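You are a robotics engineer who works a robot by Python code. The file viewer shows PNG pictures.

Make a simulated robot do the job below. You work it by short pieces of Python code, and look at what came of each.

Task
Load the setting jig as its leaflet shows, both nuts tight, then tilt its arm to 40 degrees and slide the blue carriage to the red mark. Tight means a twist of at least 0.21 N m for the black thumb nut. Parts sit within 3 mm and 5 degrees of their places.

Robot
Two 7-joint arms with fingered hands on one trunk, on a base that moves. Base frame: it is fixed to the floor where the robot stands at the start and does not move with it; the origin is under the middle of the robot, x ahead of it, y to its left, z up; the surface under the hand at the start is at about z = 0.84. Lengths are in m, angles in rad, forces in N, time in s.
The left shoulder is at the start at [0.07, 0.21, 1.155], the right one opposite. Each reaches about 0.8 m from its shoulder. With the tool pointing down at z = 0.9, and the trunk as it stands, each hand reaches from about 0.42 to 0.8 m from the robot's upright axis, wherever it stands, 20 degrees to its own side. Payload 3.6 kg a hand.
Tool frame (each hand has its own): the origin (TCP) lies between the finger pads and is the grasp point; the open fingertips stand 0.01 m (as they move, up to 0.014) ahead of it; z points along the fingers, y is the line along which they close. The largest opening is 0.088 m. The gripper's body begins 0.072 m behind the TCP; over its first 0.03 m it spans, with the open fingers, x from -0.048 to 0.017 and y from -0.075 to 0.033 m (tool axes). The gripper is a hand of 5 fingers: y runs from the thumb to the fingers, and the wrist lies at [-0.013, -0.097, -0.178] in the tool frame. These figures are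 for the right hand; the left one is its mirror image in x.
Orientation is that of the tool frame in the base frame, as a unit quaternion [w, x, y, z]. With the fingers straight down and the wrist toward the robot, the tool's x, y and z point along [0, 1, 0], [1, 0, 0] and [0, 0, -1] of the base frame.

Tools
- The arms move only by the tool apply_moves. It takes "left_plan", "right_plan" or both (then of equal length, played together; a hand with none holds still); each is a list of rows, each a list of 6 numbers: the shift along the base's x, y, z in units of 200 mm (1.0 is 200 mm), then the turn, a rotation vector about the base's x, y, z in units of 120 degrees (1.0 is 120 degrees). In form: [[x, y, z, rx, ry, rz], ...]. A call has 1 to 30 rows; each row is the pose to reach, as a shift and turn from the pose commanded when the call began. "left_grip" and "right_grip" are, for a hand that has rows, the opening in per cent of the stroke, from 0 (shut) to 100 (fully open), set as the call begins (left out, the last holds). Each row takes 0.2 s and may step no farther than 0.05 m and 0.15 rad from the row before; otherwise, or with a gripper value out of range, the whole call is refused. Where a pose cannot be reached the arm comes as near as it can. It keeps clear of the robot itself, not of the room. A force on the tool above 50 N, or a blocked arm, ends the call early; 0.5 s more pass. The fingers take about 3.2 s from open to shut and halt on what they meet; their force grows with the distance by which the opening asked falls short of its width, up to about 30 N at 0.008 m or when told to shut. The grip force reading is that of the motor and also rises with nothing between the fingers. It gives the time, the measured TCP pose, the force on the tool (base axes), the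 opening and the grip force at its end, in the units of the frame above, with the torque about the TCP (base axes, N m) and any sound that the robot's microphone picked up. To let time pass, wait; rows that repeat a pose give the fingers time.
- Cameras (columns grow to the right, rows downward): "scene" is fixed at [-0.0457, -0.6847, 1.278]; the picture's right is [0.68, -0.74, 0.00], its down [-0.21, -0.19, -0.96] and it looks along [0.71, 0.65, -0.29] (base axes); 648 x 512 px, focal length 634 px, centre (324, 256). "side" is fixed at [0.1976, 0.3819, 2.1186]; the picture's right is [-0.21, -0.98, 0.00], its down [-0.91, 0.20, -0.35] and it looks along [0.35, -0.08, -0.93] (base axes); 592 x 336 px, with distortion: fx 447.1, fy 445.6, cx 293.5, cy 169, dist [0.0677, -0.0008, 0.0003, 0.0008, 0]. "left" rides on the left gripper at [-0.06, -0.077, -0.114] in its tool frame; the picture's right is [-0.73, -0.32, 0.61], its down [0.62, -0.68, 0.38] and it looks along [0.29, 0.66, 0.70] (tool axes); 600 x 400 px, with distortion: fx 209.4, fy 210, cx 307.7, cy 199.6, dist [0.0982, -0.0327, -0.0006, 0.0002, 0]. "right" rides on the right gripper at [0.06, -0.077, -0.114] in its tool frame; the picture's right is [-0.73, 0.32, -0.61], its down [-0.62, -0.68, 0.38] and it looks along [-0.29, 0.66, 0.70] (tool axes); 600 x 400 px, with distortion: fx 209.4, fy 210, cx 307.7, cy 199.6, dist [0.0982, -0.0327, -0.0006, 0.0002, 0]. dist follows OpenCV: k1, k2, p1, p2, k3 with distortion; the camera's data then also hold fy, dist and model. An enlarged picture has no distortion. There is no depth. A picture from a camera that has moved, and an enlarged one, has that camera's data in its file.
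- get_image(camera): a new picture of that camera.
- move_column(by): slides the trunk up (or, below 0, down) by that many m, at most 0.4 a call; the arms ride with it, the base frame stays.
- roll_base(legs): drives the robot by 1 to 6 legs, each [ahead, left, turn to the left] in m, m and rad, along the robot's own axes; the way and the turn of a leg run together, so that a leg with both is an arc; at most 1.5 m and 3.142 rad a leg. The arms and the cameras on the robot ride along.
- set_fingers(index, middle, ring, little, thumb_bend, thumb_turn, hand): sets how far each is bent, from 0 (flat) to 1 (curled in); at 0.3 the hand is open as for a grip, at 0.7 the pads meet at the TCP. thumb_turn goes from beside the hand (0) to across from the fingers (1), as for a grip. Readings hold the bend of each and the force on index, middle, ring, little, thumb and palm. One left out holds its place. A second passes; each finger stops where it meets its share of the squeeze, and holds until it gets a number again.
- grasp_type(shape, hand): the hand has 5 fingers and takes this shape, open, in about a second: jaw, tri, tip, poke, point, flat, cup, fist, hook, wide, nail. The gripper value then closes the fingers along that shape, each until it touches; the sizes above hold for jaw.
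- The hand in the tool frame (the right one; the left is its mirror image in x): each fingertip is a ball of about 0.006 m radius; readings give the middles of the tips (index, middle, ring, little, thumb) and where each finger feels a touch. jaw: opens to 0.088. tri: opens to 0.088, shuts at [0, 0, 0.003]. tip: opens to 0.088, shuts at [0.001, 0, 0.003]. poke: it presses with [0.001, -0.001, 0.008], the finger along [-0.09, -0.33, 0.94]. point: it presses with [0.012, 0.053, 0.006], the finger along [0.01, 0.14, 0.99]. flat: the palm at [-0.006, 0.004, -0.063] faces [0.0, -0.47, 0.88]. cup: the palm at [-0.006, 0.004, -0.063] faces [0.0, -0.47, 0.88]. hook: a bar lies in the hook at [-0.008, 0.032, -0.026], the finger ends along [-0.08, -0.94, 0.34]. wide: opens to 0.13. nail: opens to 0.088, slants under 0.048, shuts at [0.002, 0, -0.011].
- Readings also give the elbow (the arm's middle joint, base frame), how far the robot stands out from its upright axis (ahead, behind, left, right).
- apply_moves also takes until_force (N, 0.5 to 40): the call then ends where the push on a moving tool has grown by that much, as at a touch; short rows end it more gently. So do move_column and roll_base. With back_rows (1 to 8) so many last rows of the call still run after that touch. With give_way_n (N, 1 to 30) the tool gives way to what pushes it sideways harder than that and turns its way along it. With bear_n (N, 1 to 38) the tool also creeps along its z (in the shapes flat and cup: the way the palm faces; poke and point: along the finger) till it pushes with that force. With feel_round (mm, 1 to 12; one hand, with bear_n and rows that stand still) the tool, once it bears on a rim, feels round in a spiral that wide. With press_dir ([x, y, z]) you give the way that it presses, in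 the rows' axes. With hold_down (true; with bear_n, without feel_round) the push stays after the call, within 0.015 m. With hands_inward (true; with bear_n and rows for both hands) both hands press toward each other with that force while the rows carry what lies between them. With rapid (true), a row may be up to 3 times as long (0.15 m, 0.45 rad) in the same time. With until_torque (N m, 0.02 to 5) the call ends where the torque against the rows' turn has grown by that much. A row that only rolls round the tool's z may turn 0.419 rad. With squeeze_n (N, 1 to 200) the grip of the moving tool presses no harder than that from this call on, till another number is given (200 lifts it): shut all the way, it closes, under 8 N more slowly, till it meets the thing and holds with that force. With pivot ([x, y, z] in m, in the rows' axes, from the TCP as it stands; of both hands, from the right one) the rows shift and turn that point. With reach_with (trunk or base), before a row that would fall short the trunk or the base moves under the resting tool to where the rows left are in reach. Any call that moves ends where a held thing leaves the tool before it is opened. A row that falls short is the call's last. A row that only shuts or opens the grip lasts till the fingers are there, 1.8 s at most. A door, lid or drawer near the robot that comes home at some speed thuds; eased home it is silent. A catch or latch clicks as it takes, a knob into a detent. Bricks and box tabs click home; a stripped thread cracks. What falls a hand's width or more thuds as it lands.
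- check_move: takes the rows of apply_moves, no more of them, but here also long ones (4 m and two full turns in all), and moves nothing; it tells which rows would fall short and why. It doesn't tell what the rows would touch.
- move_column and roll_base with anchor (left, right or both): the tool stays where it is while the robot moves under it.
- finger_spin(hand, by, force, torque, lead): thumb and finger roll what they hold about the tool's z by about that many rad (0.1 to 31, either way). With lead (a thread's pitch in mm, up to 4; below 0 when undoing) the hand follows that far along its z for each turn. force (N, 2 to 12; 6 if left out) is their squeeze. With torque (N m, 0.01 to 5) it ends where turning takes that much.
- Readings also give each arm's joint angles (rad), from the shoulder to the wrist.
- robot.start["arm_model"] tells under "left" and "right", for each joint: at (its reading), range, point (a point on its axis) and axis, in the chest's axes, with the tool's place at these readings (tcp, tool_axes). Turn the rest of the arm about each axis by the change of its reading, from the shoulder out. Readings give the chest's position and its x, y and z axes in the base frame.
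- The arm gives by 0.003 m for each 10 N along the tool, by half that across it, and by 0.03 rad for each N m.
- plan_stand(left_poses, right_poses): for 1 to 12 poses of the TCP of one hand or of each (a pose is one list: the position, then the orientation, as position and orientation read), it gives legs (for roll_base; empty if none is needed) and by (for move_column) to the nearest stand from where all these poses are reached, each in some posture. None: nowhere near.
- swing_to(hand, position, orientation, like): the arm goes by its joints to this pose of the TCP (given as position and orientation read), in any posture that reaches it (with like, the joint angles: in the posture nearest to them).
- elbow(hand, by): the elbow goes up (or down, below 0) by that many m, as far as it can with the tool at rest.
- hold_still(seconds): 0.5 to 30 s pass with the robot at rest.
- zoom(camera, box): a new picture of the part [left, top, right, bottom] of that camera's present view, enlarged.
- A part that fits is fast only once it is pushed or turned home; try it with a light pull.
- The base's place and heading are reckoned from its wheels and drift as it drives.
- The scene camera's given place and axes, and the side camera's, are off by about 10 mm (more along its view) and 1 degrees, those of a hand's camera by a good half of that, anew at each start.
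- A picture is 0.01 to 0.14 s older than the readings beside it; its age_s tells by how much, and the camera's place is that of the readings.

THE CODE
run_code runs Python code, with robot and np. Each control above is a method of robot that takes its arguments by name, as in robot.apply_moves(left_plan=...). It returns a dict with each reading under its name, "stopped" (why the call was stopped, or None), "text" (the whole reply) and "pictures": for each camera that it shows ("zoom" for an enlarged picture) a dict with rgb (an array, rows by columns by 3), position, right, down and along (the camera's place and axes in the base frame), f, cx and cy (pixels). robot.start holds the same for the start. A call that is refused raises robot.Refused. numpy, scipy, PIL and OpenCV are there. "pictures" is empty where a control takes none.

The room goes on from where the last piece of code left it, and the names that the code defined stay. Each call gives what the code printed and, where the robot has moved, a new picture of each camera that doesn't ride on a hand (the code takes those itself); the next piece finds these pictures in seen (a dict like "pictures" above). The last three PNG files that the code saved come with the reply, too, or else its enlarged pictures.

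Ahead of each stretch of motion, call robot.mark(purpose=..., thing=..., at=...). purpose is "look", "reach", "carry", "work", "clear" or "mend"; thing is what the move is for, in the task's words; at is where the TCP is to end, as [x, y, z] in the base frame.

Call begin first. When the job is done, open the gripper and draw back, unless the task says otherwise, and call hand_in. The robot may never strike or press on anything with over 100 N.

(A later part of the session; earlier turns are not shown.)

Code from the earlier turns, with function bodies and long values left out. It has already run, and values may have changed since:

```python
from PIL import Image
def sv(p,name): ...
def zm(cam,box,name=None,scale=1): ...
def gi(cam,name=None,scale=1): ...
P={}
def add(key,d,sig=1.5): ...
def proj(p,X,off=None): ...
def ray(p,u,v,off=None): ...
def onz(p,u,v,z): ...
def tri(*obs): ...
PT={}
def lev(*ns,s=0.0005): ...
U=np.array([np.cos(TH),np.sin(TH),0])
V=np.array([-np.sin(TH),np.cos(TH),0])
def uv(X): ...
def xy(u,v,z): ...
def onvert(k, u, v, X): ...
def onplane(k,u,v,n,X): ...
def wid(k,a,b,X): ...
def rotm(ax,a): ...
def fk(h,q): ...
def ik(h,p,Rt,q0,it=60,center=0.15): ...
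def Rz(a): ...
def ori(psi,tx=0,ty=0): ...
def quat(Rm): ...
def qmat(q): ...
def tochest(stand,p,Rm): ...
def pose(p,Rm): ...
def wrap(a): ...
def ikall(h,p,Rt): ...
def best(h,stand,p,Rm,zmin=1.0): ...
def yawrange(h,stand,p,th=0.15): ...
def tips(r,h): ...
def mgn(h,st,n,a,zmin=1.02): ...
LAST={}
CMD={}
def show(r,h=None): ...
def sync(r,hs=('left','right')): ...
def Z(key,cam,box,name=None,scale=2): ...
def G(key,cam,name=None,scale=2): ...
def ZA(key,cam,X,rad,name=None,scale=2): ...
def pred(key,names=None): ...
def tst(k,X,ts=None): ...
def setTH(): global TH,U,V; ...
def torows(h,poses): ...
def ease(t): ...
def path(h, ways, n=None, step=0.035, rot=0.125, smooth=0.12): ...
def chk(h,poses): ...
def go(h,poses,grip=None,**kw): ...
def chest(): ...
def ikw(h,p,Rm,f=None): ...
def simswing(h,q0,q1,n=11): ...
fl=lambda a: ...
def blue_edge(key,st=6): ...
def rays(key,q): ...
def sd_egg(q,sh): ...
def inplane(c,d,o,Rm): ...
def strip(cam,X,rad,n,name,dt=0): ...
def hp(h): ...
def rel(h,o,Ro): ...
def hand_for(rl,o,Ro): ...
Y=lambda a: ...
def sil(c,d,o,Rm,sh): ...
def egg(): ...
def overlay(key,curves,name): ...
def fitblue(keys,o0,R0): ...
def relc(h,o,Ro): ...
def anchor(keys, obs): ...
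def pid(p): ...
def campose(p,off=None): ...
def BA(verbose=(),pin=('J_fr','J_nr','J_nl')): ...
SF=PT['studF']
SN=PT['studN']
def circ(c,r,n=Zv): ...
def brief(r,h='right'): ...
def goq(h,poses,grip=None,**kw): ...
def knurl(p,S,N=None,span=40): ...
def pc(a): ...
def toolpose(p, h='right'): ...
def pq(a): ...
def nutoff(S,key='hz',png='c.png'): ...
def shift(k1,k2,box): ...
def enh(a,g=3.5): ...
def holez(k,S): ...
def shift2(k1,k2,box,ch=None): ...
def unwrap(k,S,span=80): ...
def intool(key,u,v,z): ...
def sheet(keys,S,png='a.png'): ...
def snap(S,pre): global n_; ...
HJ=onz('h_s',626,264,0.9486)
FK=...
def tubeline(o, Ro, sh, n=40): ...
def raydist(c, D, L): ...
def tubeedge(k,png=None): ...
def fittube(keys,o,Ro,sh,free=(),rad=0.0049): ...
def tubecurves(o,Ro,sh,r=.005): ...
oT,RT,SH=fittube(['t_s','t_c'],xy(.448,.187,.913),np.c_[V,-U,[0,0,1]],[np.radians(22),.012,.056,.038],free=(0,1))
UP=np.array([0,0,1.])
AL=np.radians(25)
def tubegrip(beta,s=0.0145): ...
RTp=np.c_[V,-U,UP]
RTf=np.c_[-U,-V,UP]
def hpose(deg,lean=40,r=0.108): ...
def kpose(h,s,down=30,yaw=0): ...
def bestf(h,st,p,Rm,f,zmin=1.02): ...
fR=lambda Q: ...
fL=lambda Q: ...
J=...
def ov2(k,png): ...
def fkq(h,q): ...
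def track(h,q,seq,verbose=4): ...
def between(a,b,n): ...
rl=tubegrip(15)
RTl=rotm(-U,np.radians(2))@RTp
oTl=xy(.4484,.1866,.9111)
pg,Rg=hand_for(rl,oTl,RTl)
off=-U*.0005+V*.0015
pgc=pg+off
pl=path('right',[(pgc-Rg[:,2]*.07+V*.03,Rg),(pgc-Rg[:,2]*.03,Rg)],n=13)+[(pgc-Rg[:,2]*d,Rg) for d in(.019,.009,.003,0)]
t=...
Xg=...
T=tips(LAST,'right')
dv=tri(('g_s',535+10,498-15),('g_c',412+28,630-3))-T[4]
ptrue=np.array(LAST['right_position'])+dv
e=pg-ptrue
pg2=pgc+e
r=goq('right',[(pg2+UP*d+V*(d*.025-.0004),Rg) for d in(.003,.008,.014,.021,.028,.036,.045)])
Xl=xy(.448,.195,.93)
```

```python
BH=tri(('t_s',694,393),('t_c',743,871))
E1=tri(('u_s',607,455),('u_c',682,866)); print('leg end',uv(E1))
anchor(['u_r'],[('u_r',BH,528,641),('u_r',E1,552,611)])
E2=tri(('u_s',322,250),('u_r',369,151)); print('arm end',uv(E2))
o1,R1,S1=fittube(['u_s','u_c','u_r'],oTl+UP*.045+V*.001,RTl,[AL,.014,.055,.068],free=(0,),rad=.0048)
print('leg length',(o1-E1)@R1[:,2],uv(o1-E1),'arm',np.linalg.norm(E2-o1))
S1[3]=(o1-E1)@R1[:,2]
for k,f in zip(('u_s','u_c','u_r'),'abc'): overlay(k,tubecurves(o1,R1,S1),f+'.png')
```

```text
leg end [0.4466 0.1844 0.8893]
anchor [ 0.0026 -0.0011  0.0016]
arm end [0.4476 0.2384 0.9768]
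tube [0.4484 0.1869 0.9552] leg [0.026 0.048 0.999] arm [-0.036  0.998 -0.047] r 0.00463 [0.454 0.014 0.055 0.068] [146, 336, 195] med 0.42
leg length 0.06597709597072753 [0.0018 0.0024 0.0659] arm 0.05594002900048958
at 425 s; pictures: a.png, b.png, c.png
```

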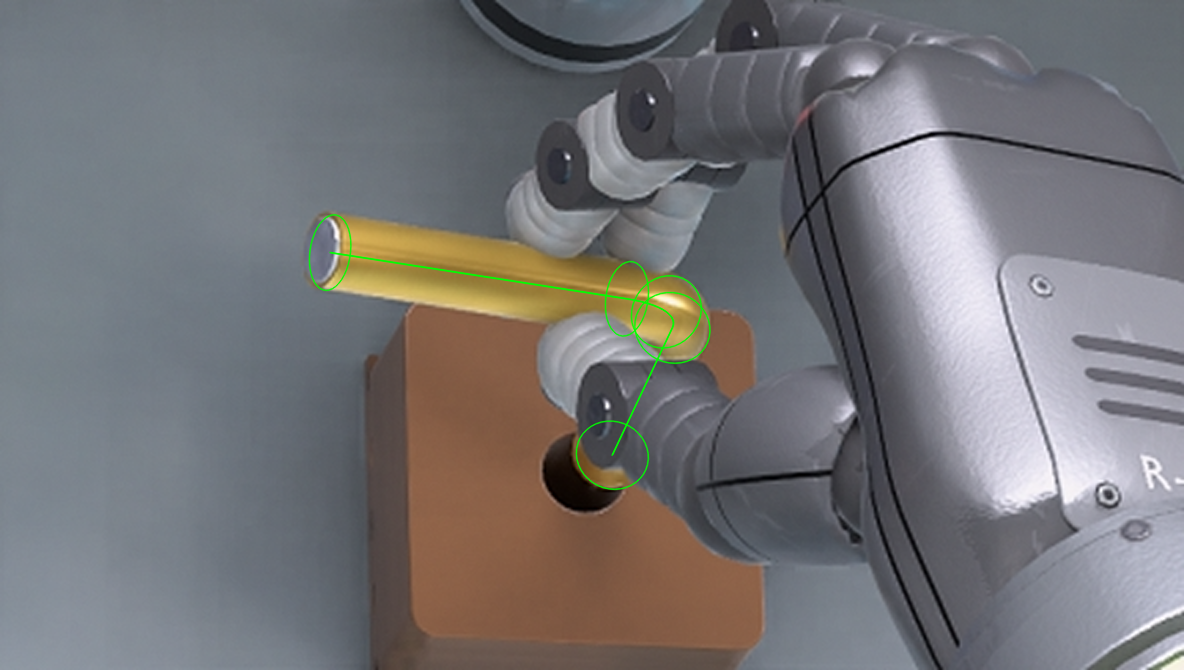

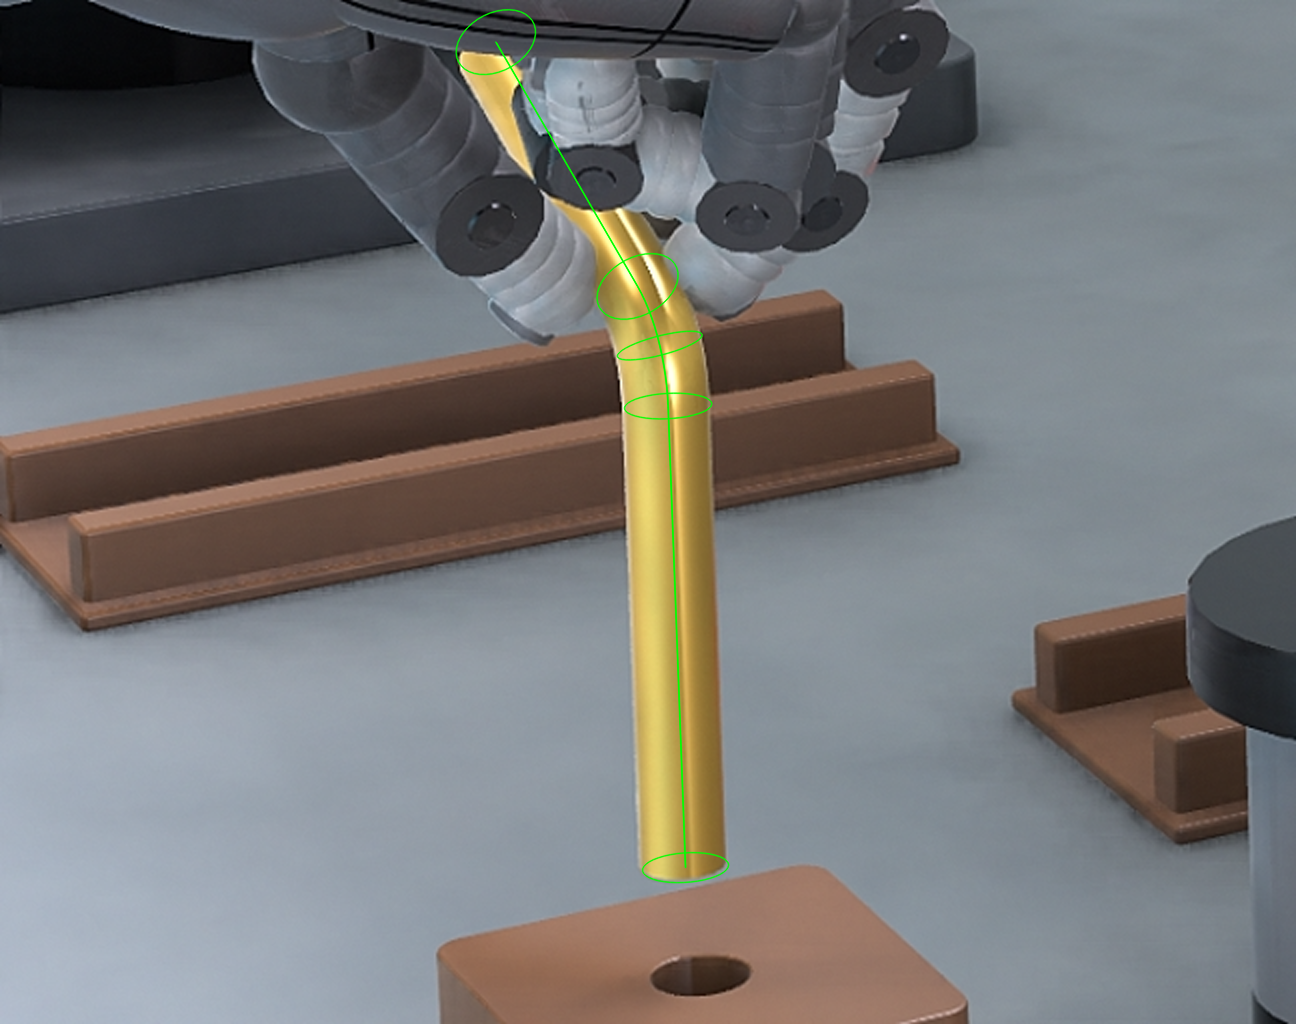

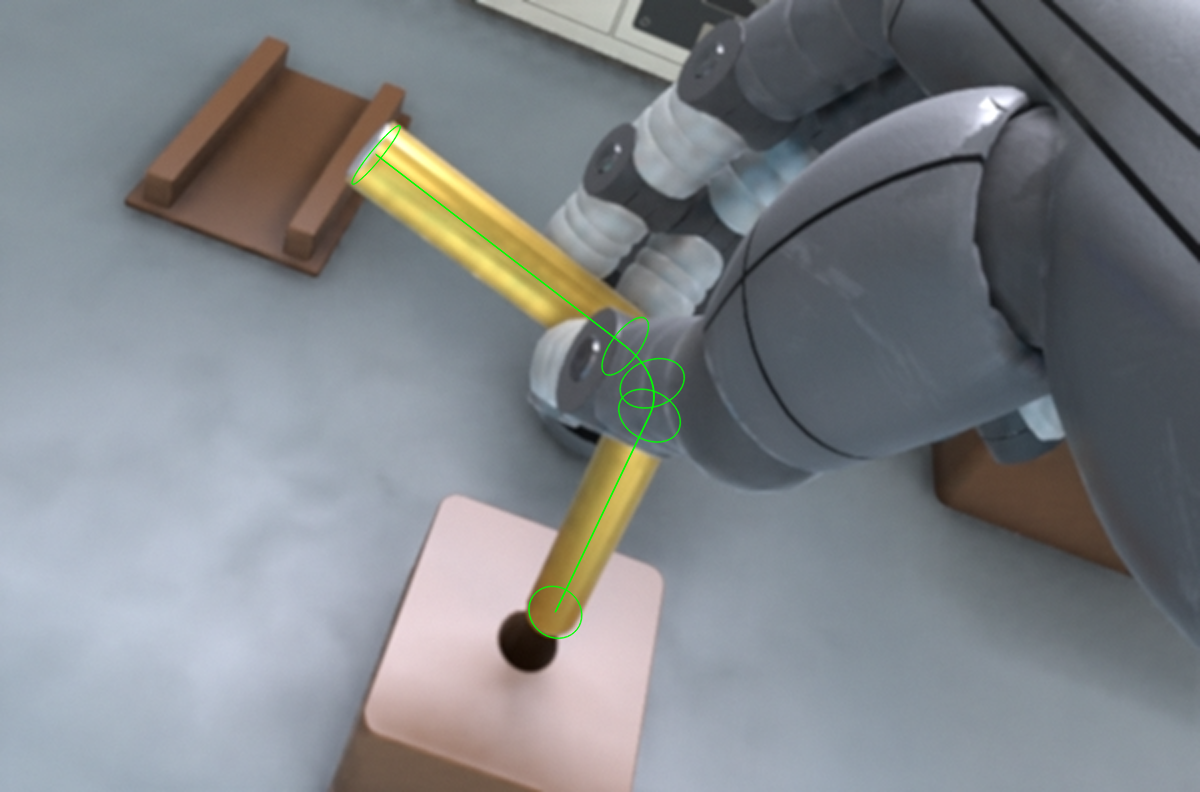

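```python
def frame3(E1,o,E2):
    z=(o-E1)/np.linalg.norm(o-E1); x=E2-o; x=x-z*(x@z); x/=np.linalg.norm(x); return np.c_[x,np.cross(z,x),z]
SH=np.array([np.radians(25.3),.014,.056,.066])
R1=frame3(E1,o1,E2); dl=pg-pg2; rl=relc('right',o1-dl,R1); dj=U*.0015-V*.001
def tp(zend,dv_=0,du=0): return hand_for(rl,np.r_[HJ[:2],zend+.066]-dj+V*dv_+U*du,RTf)
p0,R0=CMD['right']; mid=between((p0,R0),tp(.985,-.1),10)
pl=path('right',[(p0+UP*.035+V*.03,mid[0][1]),(mid[5][0]+UP*.025,mid[6][1]),tp(.987,-.08),tp(.98,-.012)],n=20)+[tp(.972,-.003),tp(.963),tp(.958)]
t=robot.check_move(right_plan=torows('right',pl+[tp(.9)]))['text']; print(t)
if 'every row' in t:
    r=go('right',pl); brief(r)
    Xi=np.r_[HJ[:2],.985]-U*.01
    def look_tube(s,X=Xi):
        ZA('i_s'+s,'side',X+UP*.015-U*.01,.05,'a.png'); ZA('i_c'+s,'scene',X,.06,'b.png'); ZA('i_l'+s,'left',X,.055,'c.png'); ZA('i_r'+s,'right',X,.05)
        Image.fromarray(np.hstack([P['i_l'+s]['rgb'],P['i_r'+s]['rgb']]).astype(np.uint8)).resize((2400,792),Image.LANCZOS).save('d.png') if 0 else None
    look_tube('0')
    for k in('i_s0','i_c0','i_l0'): print(k,proj(k,np.array([HJ,np.r_[HJ[:2],.958]])).round().tolist())
```

```text
every row is in reach
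right fingertips at the last pose, as now bent (base frame): [[0.632, 0.519, 0.977], [0.644, 0.515, 0.971], [0.669, 0.477, 1.012], [0.679, 0.472, 1.011], [0.632, 0.501, 0.97]]
t 431.1 stopped: None
right uvz [0.4782 0.6577 1.0322] psi 81.9 z [-0.4019  0.2924 -0.8677] F [ 0.7  0.4 -0.4] T [ 0.01  0.01 -0.03] gap 0.0036 gf 10.1 [5.4, 4.3, 0.0, 0.0, 9.9, 0.0]
  q [1.597, 0.668, -1.609, 1.398, 2.48, -0.983, -0.637]
  | right_touch: [[0.0066, 0.0054, 0.0042], [-0.0077, 0.0056, 0.0029], -, -, [-0.0001, -0.005, 0.003]]
  | right joints allow a turn about the tool's z of: [2.443, -0.524]
  err mm [-0.9  2.3 -0.6]
t 431.1 psi 81.9 F [ 0.7  0.4 -0.4] T [0.01, 0.01, -0.03] [5.4, 4.3, 0.0, 0.0, 9.9, 0.0] [[6.6, 5.4, 4.2], [-7.7, 5.6, 2.9], None, None, [-0.1, -5.0, 3.0]]  []
i_s0 [[662.0, 325.0], [652.0, 305.0]]
i_c0 [[753.0, 803.0], [748.0, 726.0]]
i_l0 [[626.0, 510.0], [613.0, 476.0]]
at 431 s; pictures: scene, side, a.png, b.png, c.png
```

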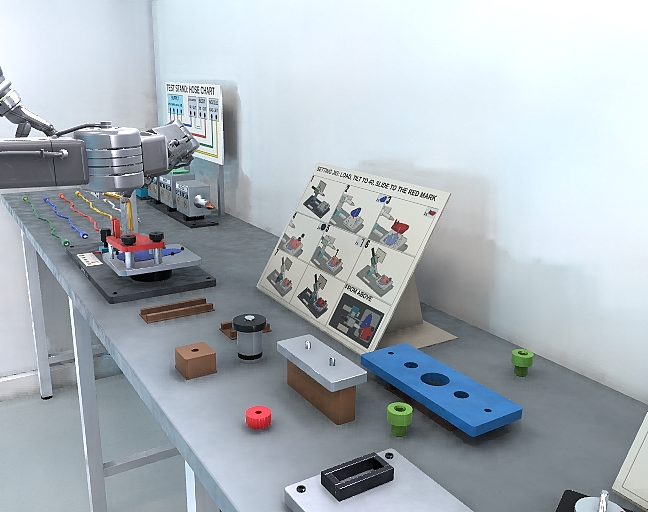

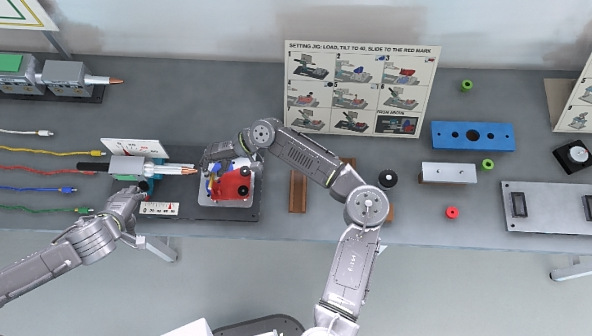

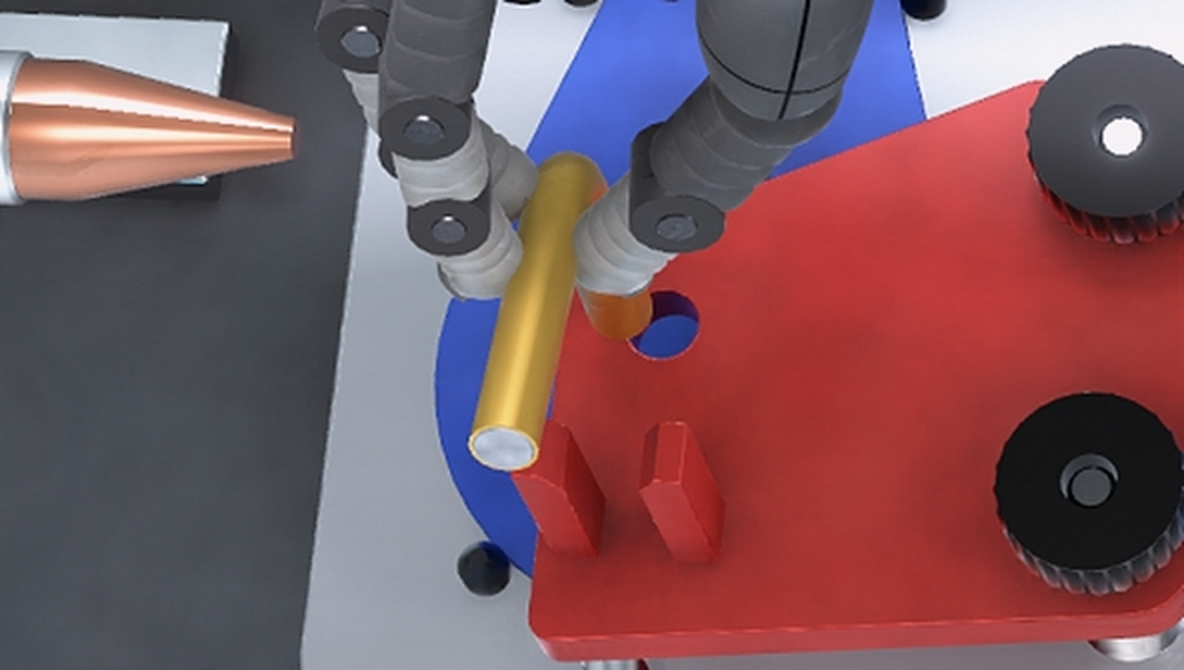

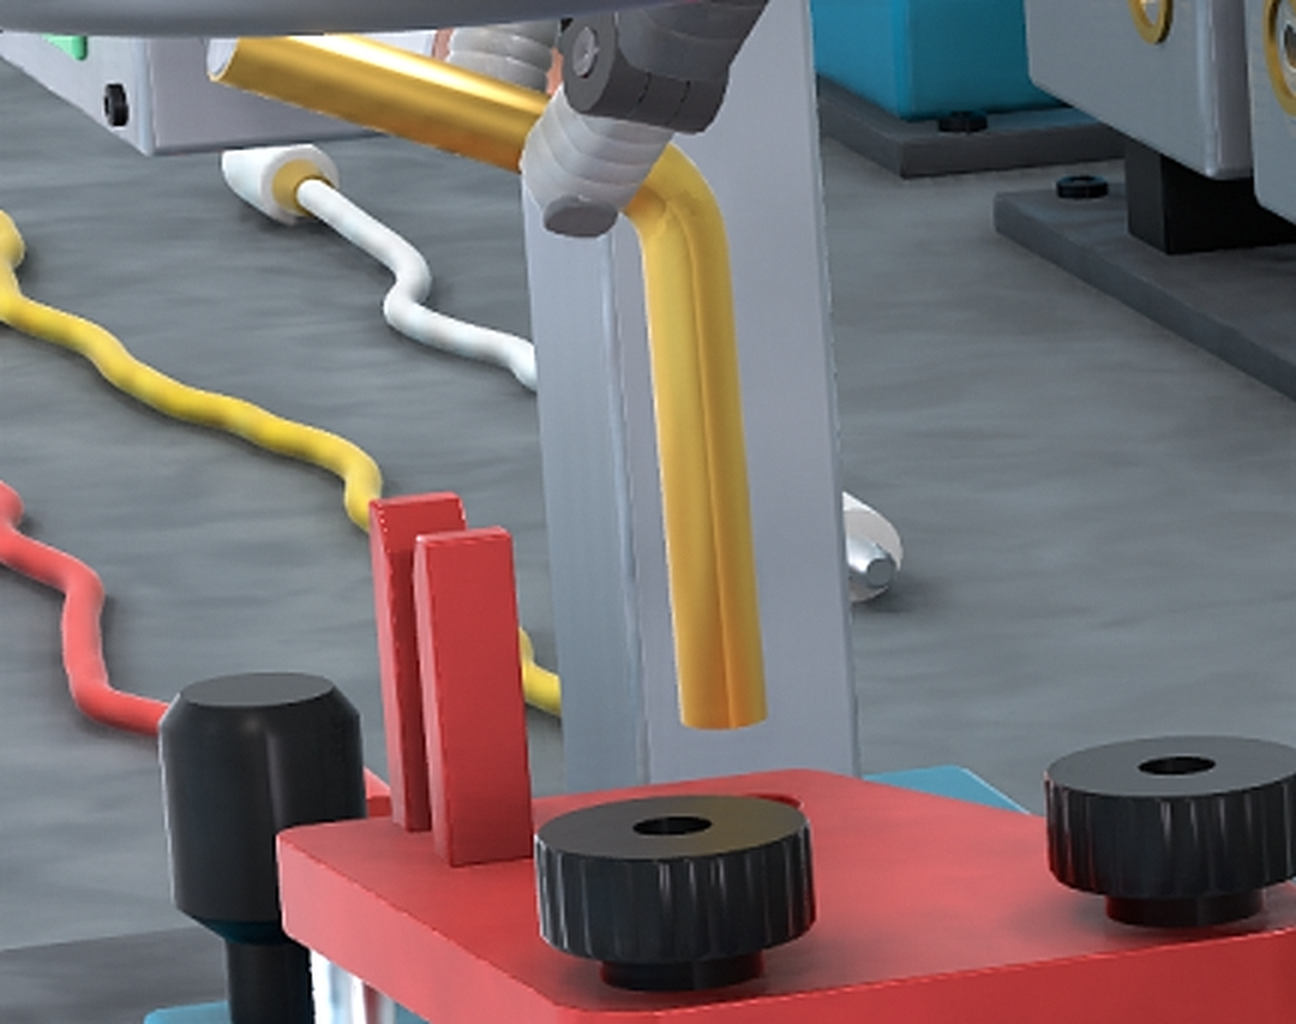

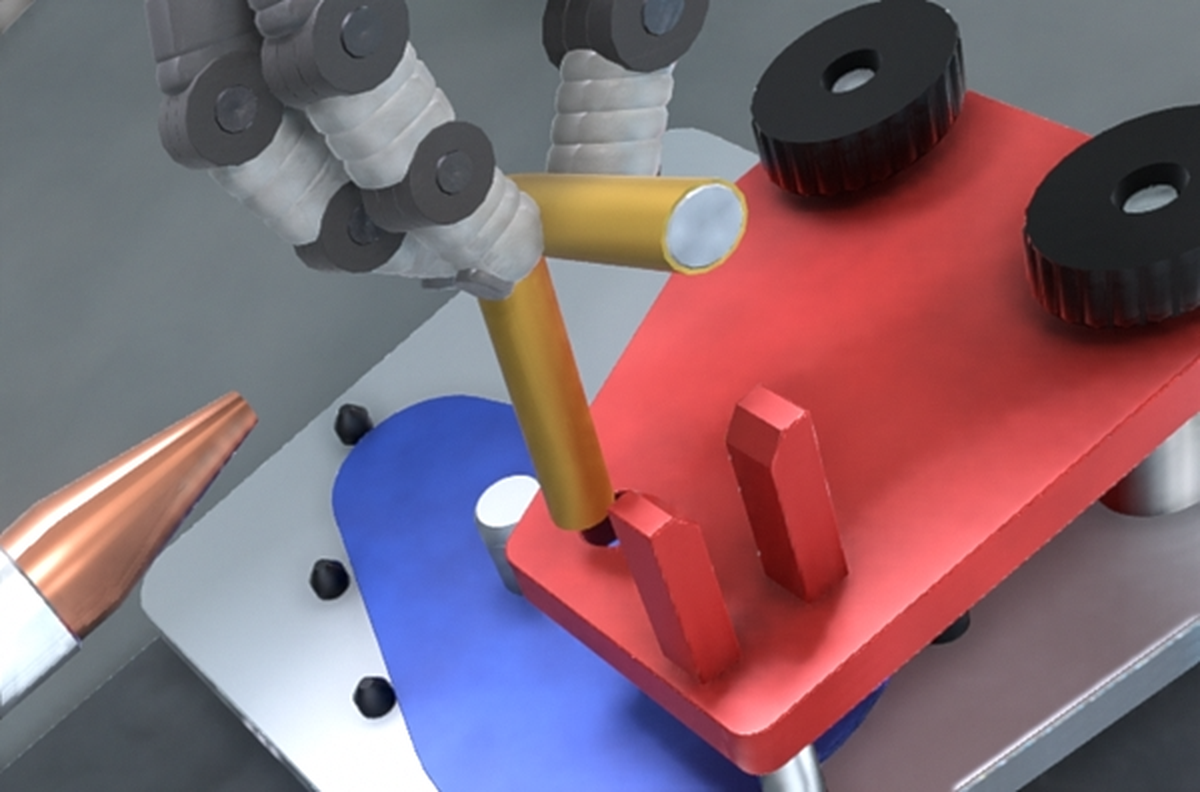

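```python
FKP={n:tri(*o[:2]) for n,o in FK.items()}
E1=tri(('i_s0',620,307),('i_c0',724,719)); print('end-hole',uv(E1-HJ))
anchor(['i_l0'],[('i_l0',SN,1151,199),('i_l0',SF,853,80),('i_l0',FKP['fkRo'],808,410),('i_l0',FKP['fkLo'],649,537),('i_l0',PT['tipcu'],246,404)])
print(proj('i_l0',E1))
E2=tri(('i_s0',504,448),('i_c0',224,42)); print(uv(E2),uv(tri(('i_s0',504,448),('i_l0',705,226))))
o2,R2,S2=fittube(['i_s0','i_c0','i_l0'],E1+UP*.066,RTf,SH,rad=.0048)
print(uv(o2-E1),uv(o2-R2[:,2]*.066-HJ)); R3=frame3(E1,o2,E2); print(uv(R3[:,2]),uv(R3[:,0]))
for k,f in zip(('i_s0','i_r0','i_l0'),'abc'): overlay(k,tubecurves(o2,R2,SH),f+'.png')
```

```text
end-hole [-0.001   0.005   0.0095]
anchor [-0.     -0.0022 -0.0005]
[579.3576 506.8397]
[0.4401 0.6568 1.0449] [0.4402 0.6567 1.0448]
tube [0.4906 0.6564 1.0235] leg [-0.044 -0.118  0.992] arm [-0.997  0.065 -0.036] r 0.00456 [0.4416 0.014  0.056  0.066 ] [105, 383, 98] med 0.5
[-0.0017 -0.0034  0.0655] [0.0002 0.0094 0.0095]
[-0.026  -0.0514  0.9983] [-0.9992  0.0314 -0.0244]
at 431 s; pictures: a.png, b.png, c.png
```

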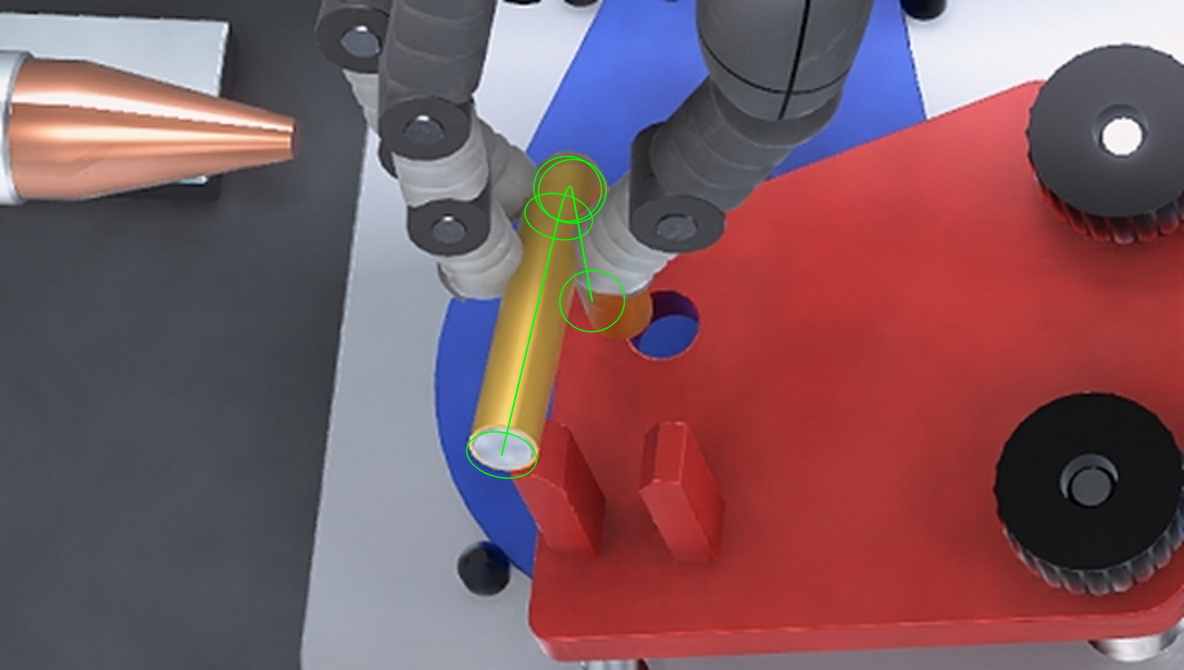

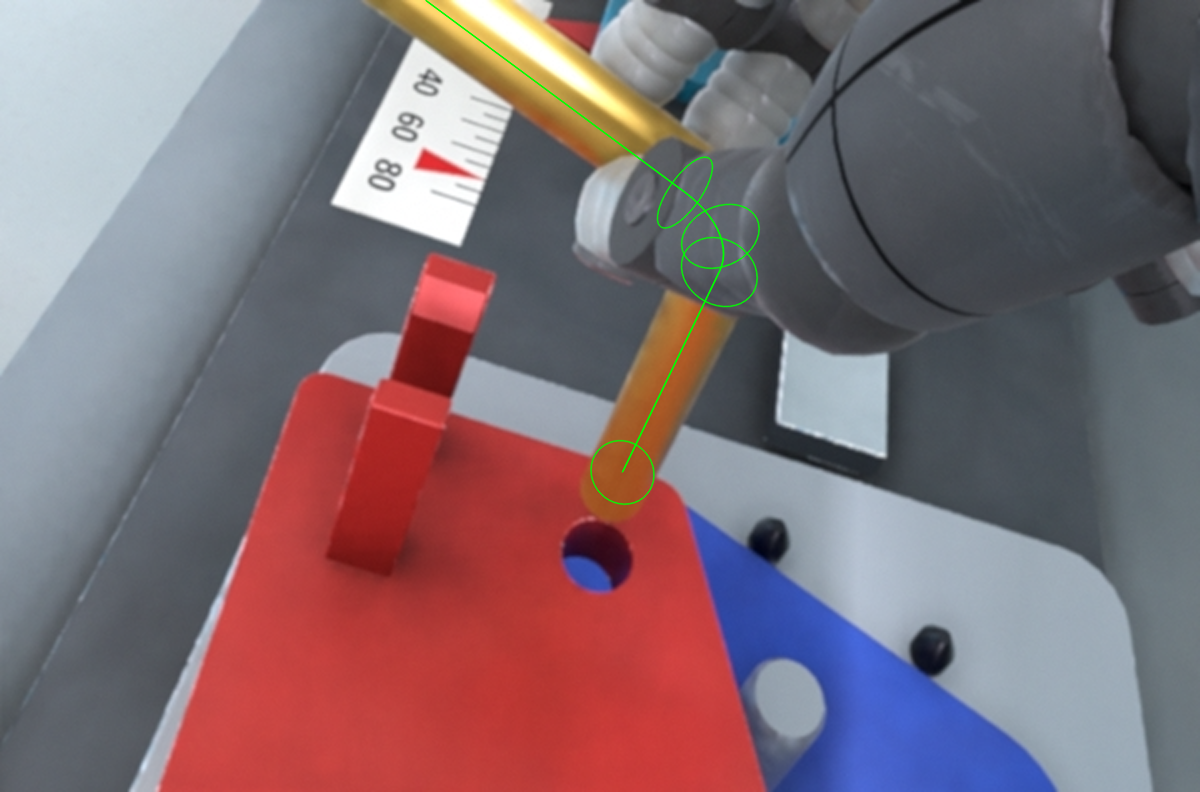

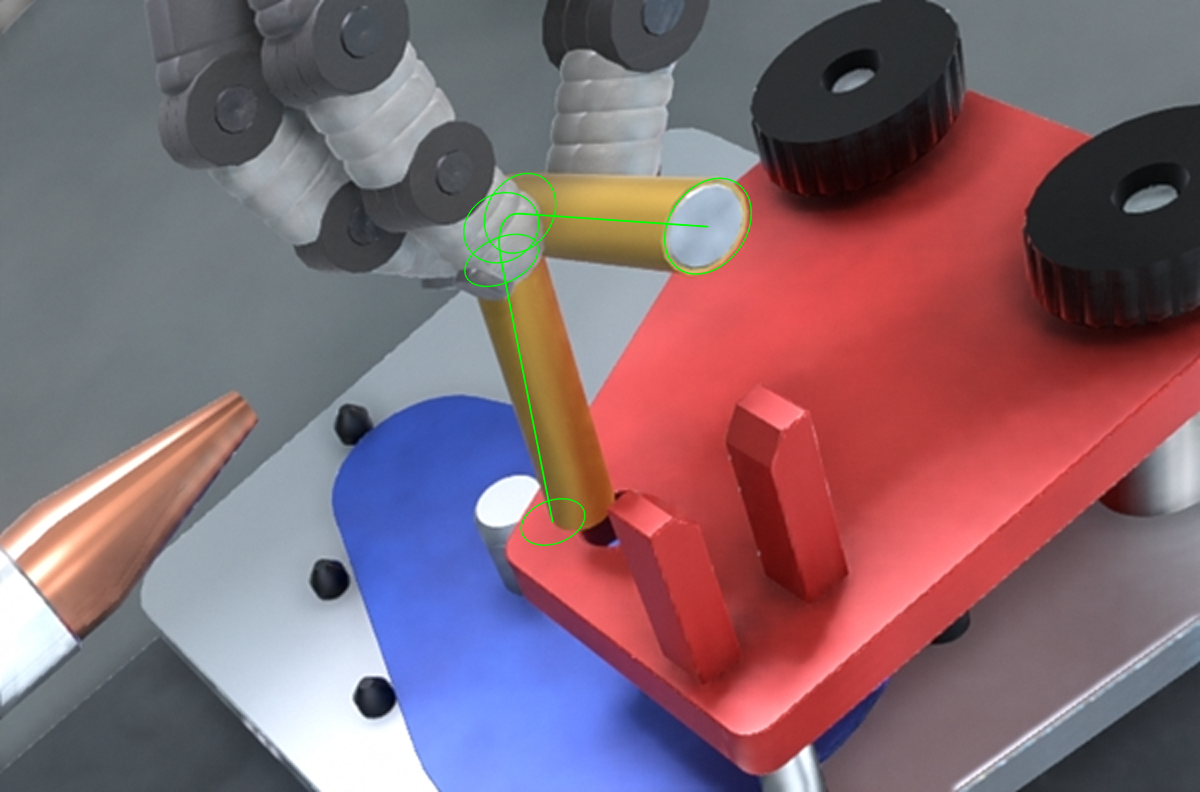

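```python
def linedir(*obs):
    N=[np.cross(ray(k,*a)[1],ray(k,*b)[1]) for k,a,b in obs]; N=np.array([n/np.linalg.norm(n) for n in N]); d=np.linalg.svd(N)[2][-1]; return d*np.sign(d[2])
d=linedir(('i_c0',(688,280),(724,719)),('i_l0',(511.5,281),(581,506))); print(uv(d))
d=(d+R3[:,2]); d/=np.linalg.norm(d); o3=E1+d*.066; R3=frame3(E1,o3,E2); print(uv(R3[:,2]),uv(R3[:,0]))
dj=U*.0003+V*.002; rl=relc('right',o3-dj,R3)
r=go('right',path('right',[tp(.9512)],n=4))
def look_end(s):
    X=HJ+UP*.008
    ZA('e_s'+s,'side',X-U*.008,.03,'a.png'); ZA('e_c'+s,'scene',X+UP*.025,.045,'b.png'); ZA('e_l'+s,'left',X+UP*.025,.04,'c.png'); ZA('e_r'+s,'right',X,.025)
    for k in('e_s','e_c','e_l'): print(k,proj(k+s,np.array([HJ,np.r_[HJ[:2],.9512],np.r_[HJ[:2],1.005]])).round().tolist())
look_end('1')
```

```text
[-0.0219 -0.0458  0.9987]
[-0.024  -0.0486  0.9985] [-0.9994  0.0263 -0.0227]
t 432.2 stopped: None
right uvz [0.4837 0.6558 1.026 ] psi 83.1 z [-0.4305  0.2428 -0.8693] F [ 0.6 -0.6  0.4] T [-0.01 -0.    0.04] gap 0.0036 gf 9.6 [5.4, 4.3, 0.0, 0.2, 9.9, 0.1]
  q [1.597, 0.628, -1.618, 1.325, 2.48, -1.054, -0.639]
  | right_touch: [[0.0069, 0.0052, 0.0034], [-0.0082, 0.0046, 0.0033], -, -, [-0.0001, -0.0048, 0.003]]
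  | right joints allow a turn about the tool's z of: [2.443, -0.524]
  err mm [ 1.8  2.2 -0.3]
e_s [[609.0, 287.0], [604.0, 277.0], [507.0, 71.0]]
e_c [[681.0, 881.0], [679.0, 853.0], [636.0, 254.0]]
e_l [[679.0, 577.0], [674.0, 564.0], [555.0, 250.0]]
at 432 s; pictures: scene, side, a.png, b.png, c.png
```

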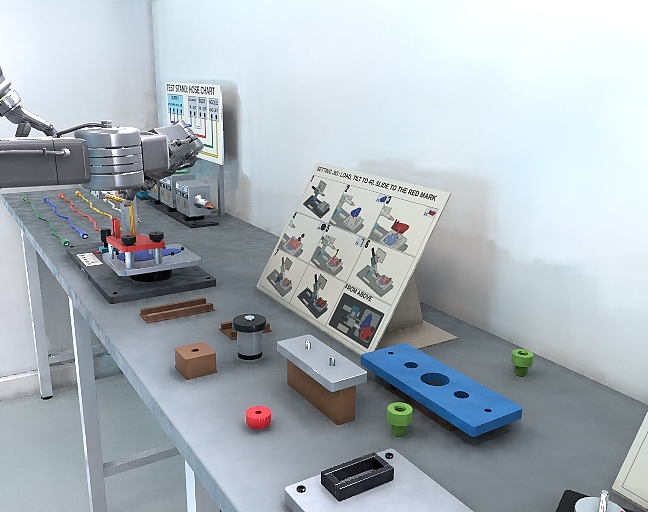

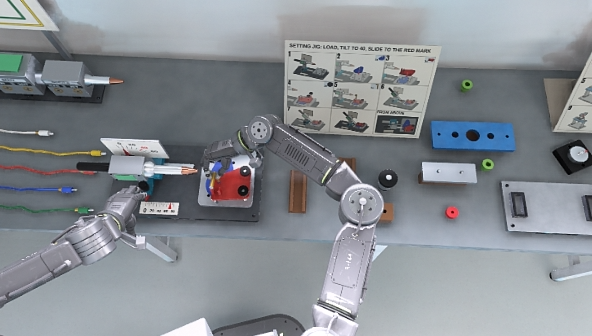

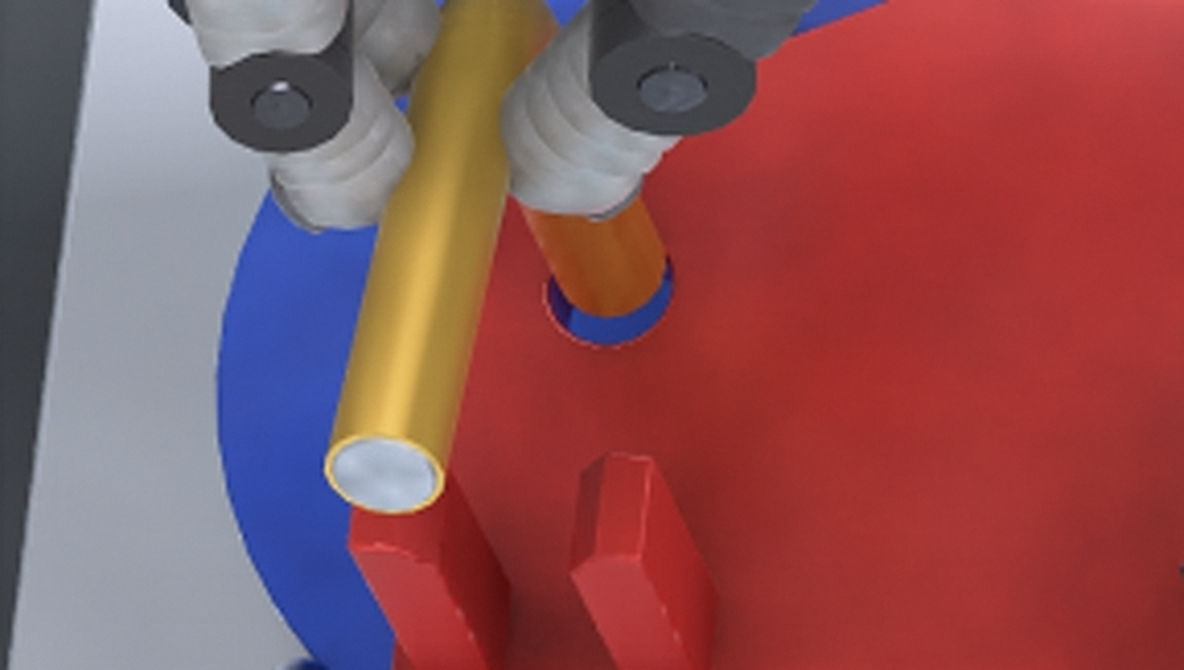

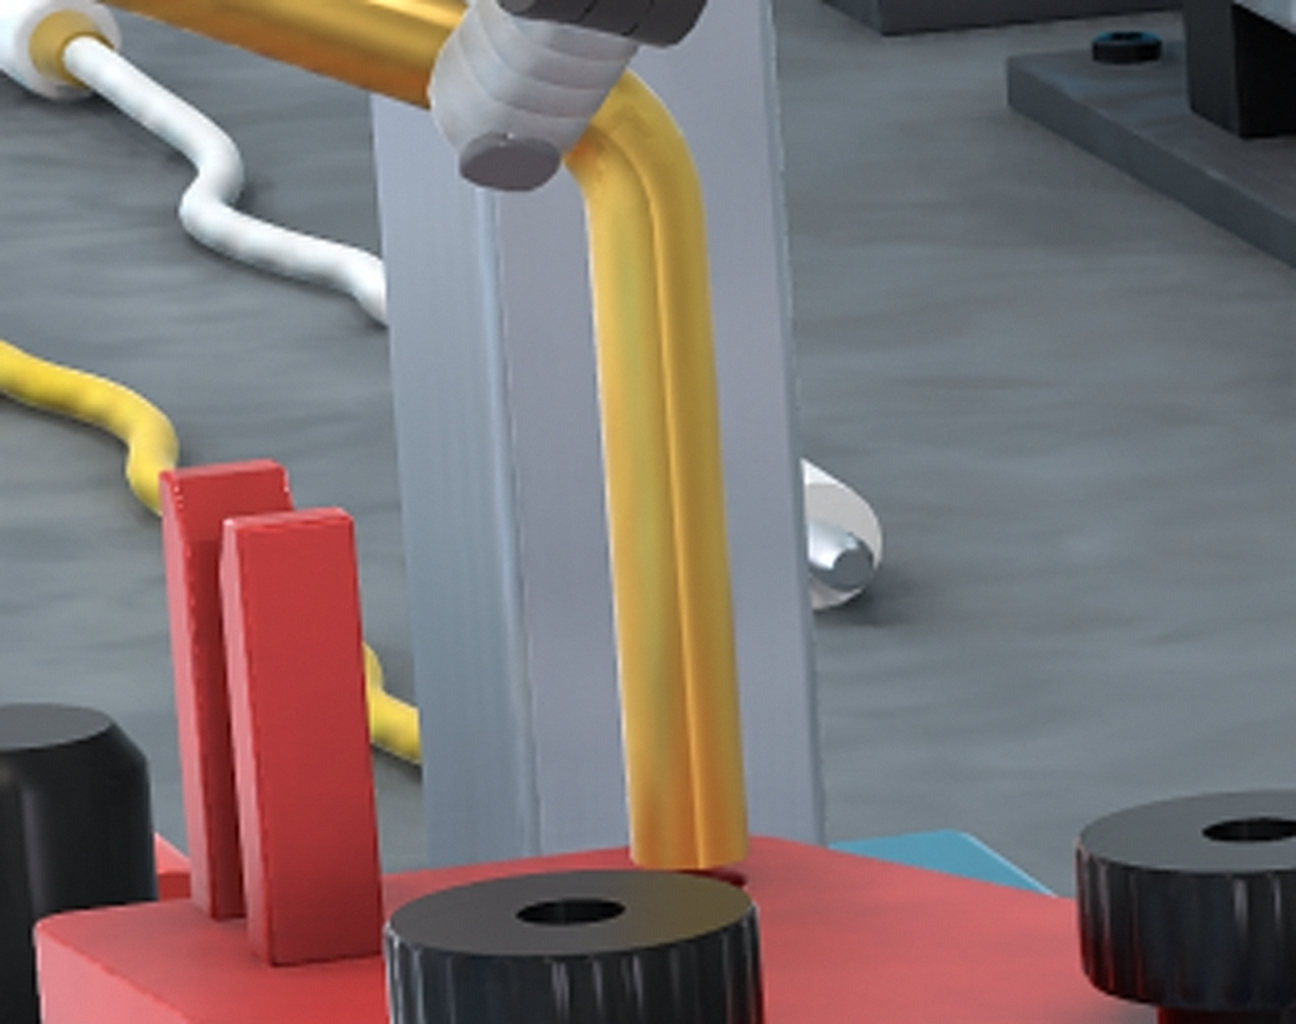

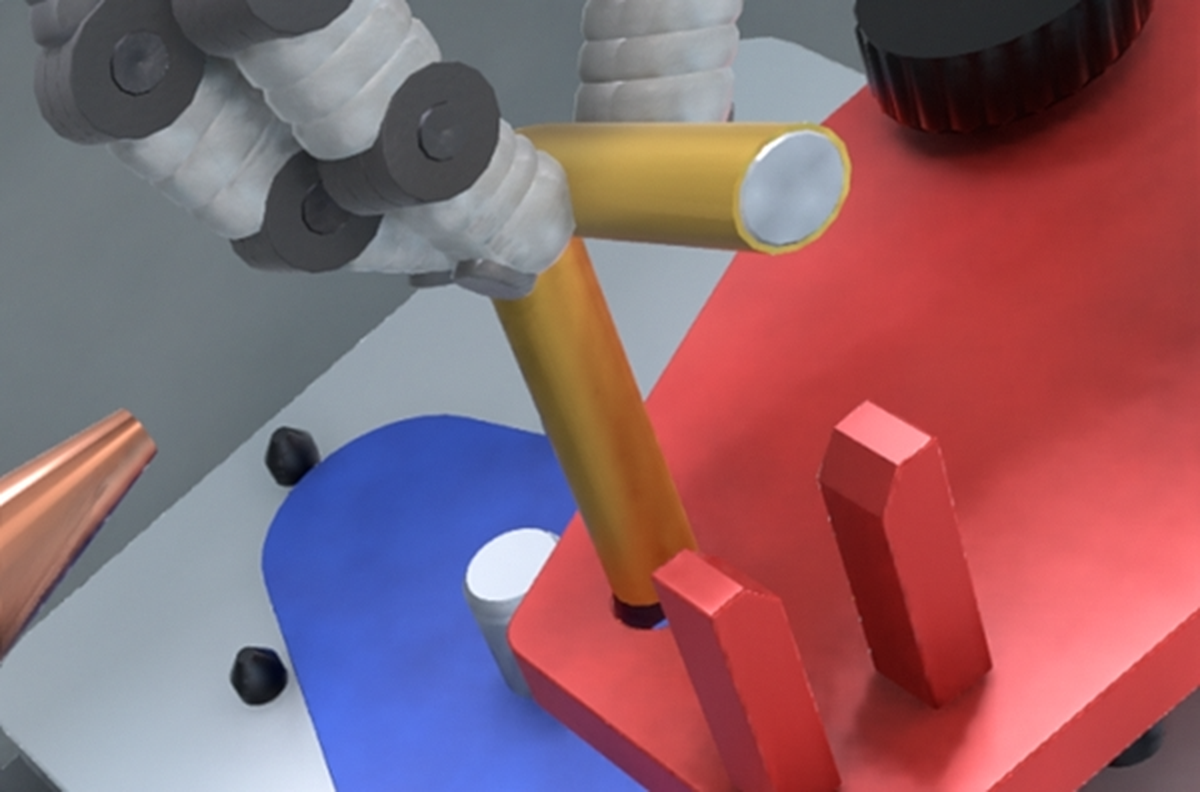

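```python
E1=tri(('e_s1',610,263),('e_c1',690,854)); e=E1-HJ; print(uv(e))
du,dv_=-uv(e)[0],-uv(e)[1]
r=go('right',[tp(z,dv_,du) for z in(.951,.9502,.949,.9475,.9455,.9435)],until_force=3)
look_end('2')
```

```text
[ 0.0011 -0.0003  0.0025]
t 434.0 stopped: stopped in row 6 (right hand): the force on the tool changed by as much as was asked; the commanded pose now lies on the row's line, as far along as the tool got
right uvz [0.4818 0.6554 1.0231] psi 83.2 z [-0.4304  0.2409 -0.8699] F [-0.7  0.3  0.6] T [ 0.01 -0.03  0.  ] gap 0.004 gf 9.6 [5.3, 4.6, 0.0, 0.1, 9.8, 0.0]
  q [1.59, 0.632, -1.614, 1.333, 2.471, -1.049, -0.637]
  | right_touch: [[0.0068, 0.0049, 0.0041], [-0.007, 0.0054, 0.0034], -, -, [-0.0003, -0.0043, 0.0023]]
  | right joints allow a turn about the tool's z of: [2.443, -0.524]
  | stopped in row 6 (right hand): the force on the tool changed by as much as was asked; the commanded pose now lies on the row's line, as far along as the tool got
e_s [[609.0, 287.0], [604.0, 277.0], [507.0, 71.0]]
e_c [[681.0, 881.0], [679.0, 853.0], [636.0, 254.0]]
e_l [[678.0, 576.0], [673.0, 563.0], [555.0, 249.0]]
at 434 s; pictures: scene, side, a.png, b.png, c.png
```

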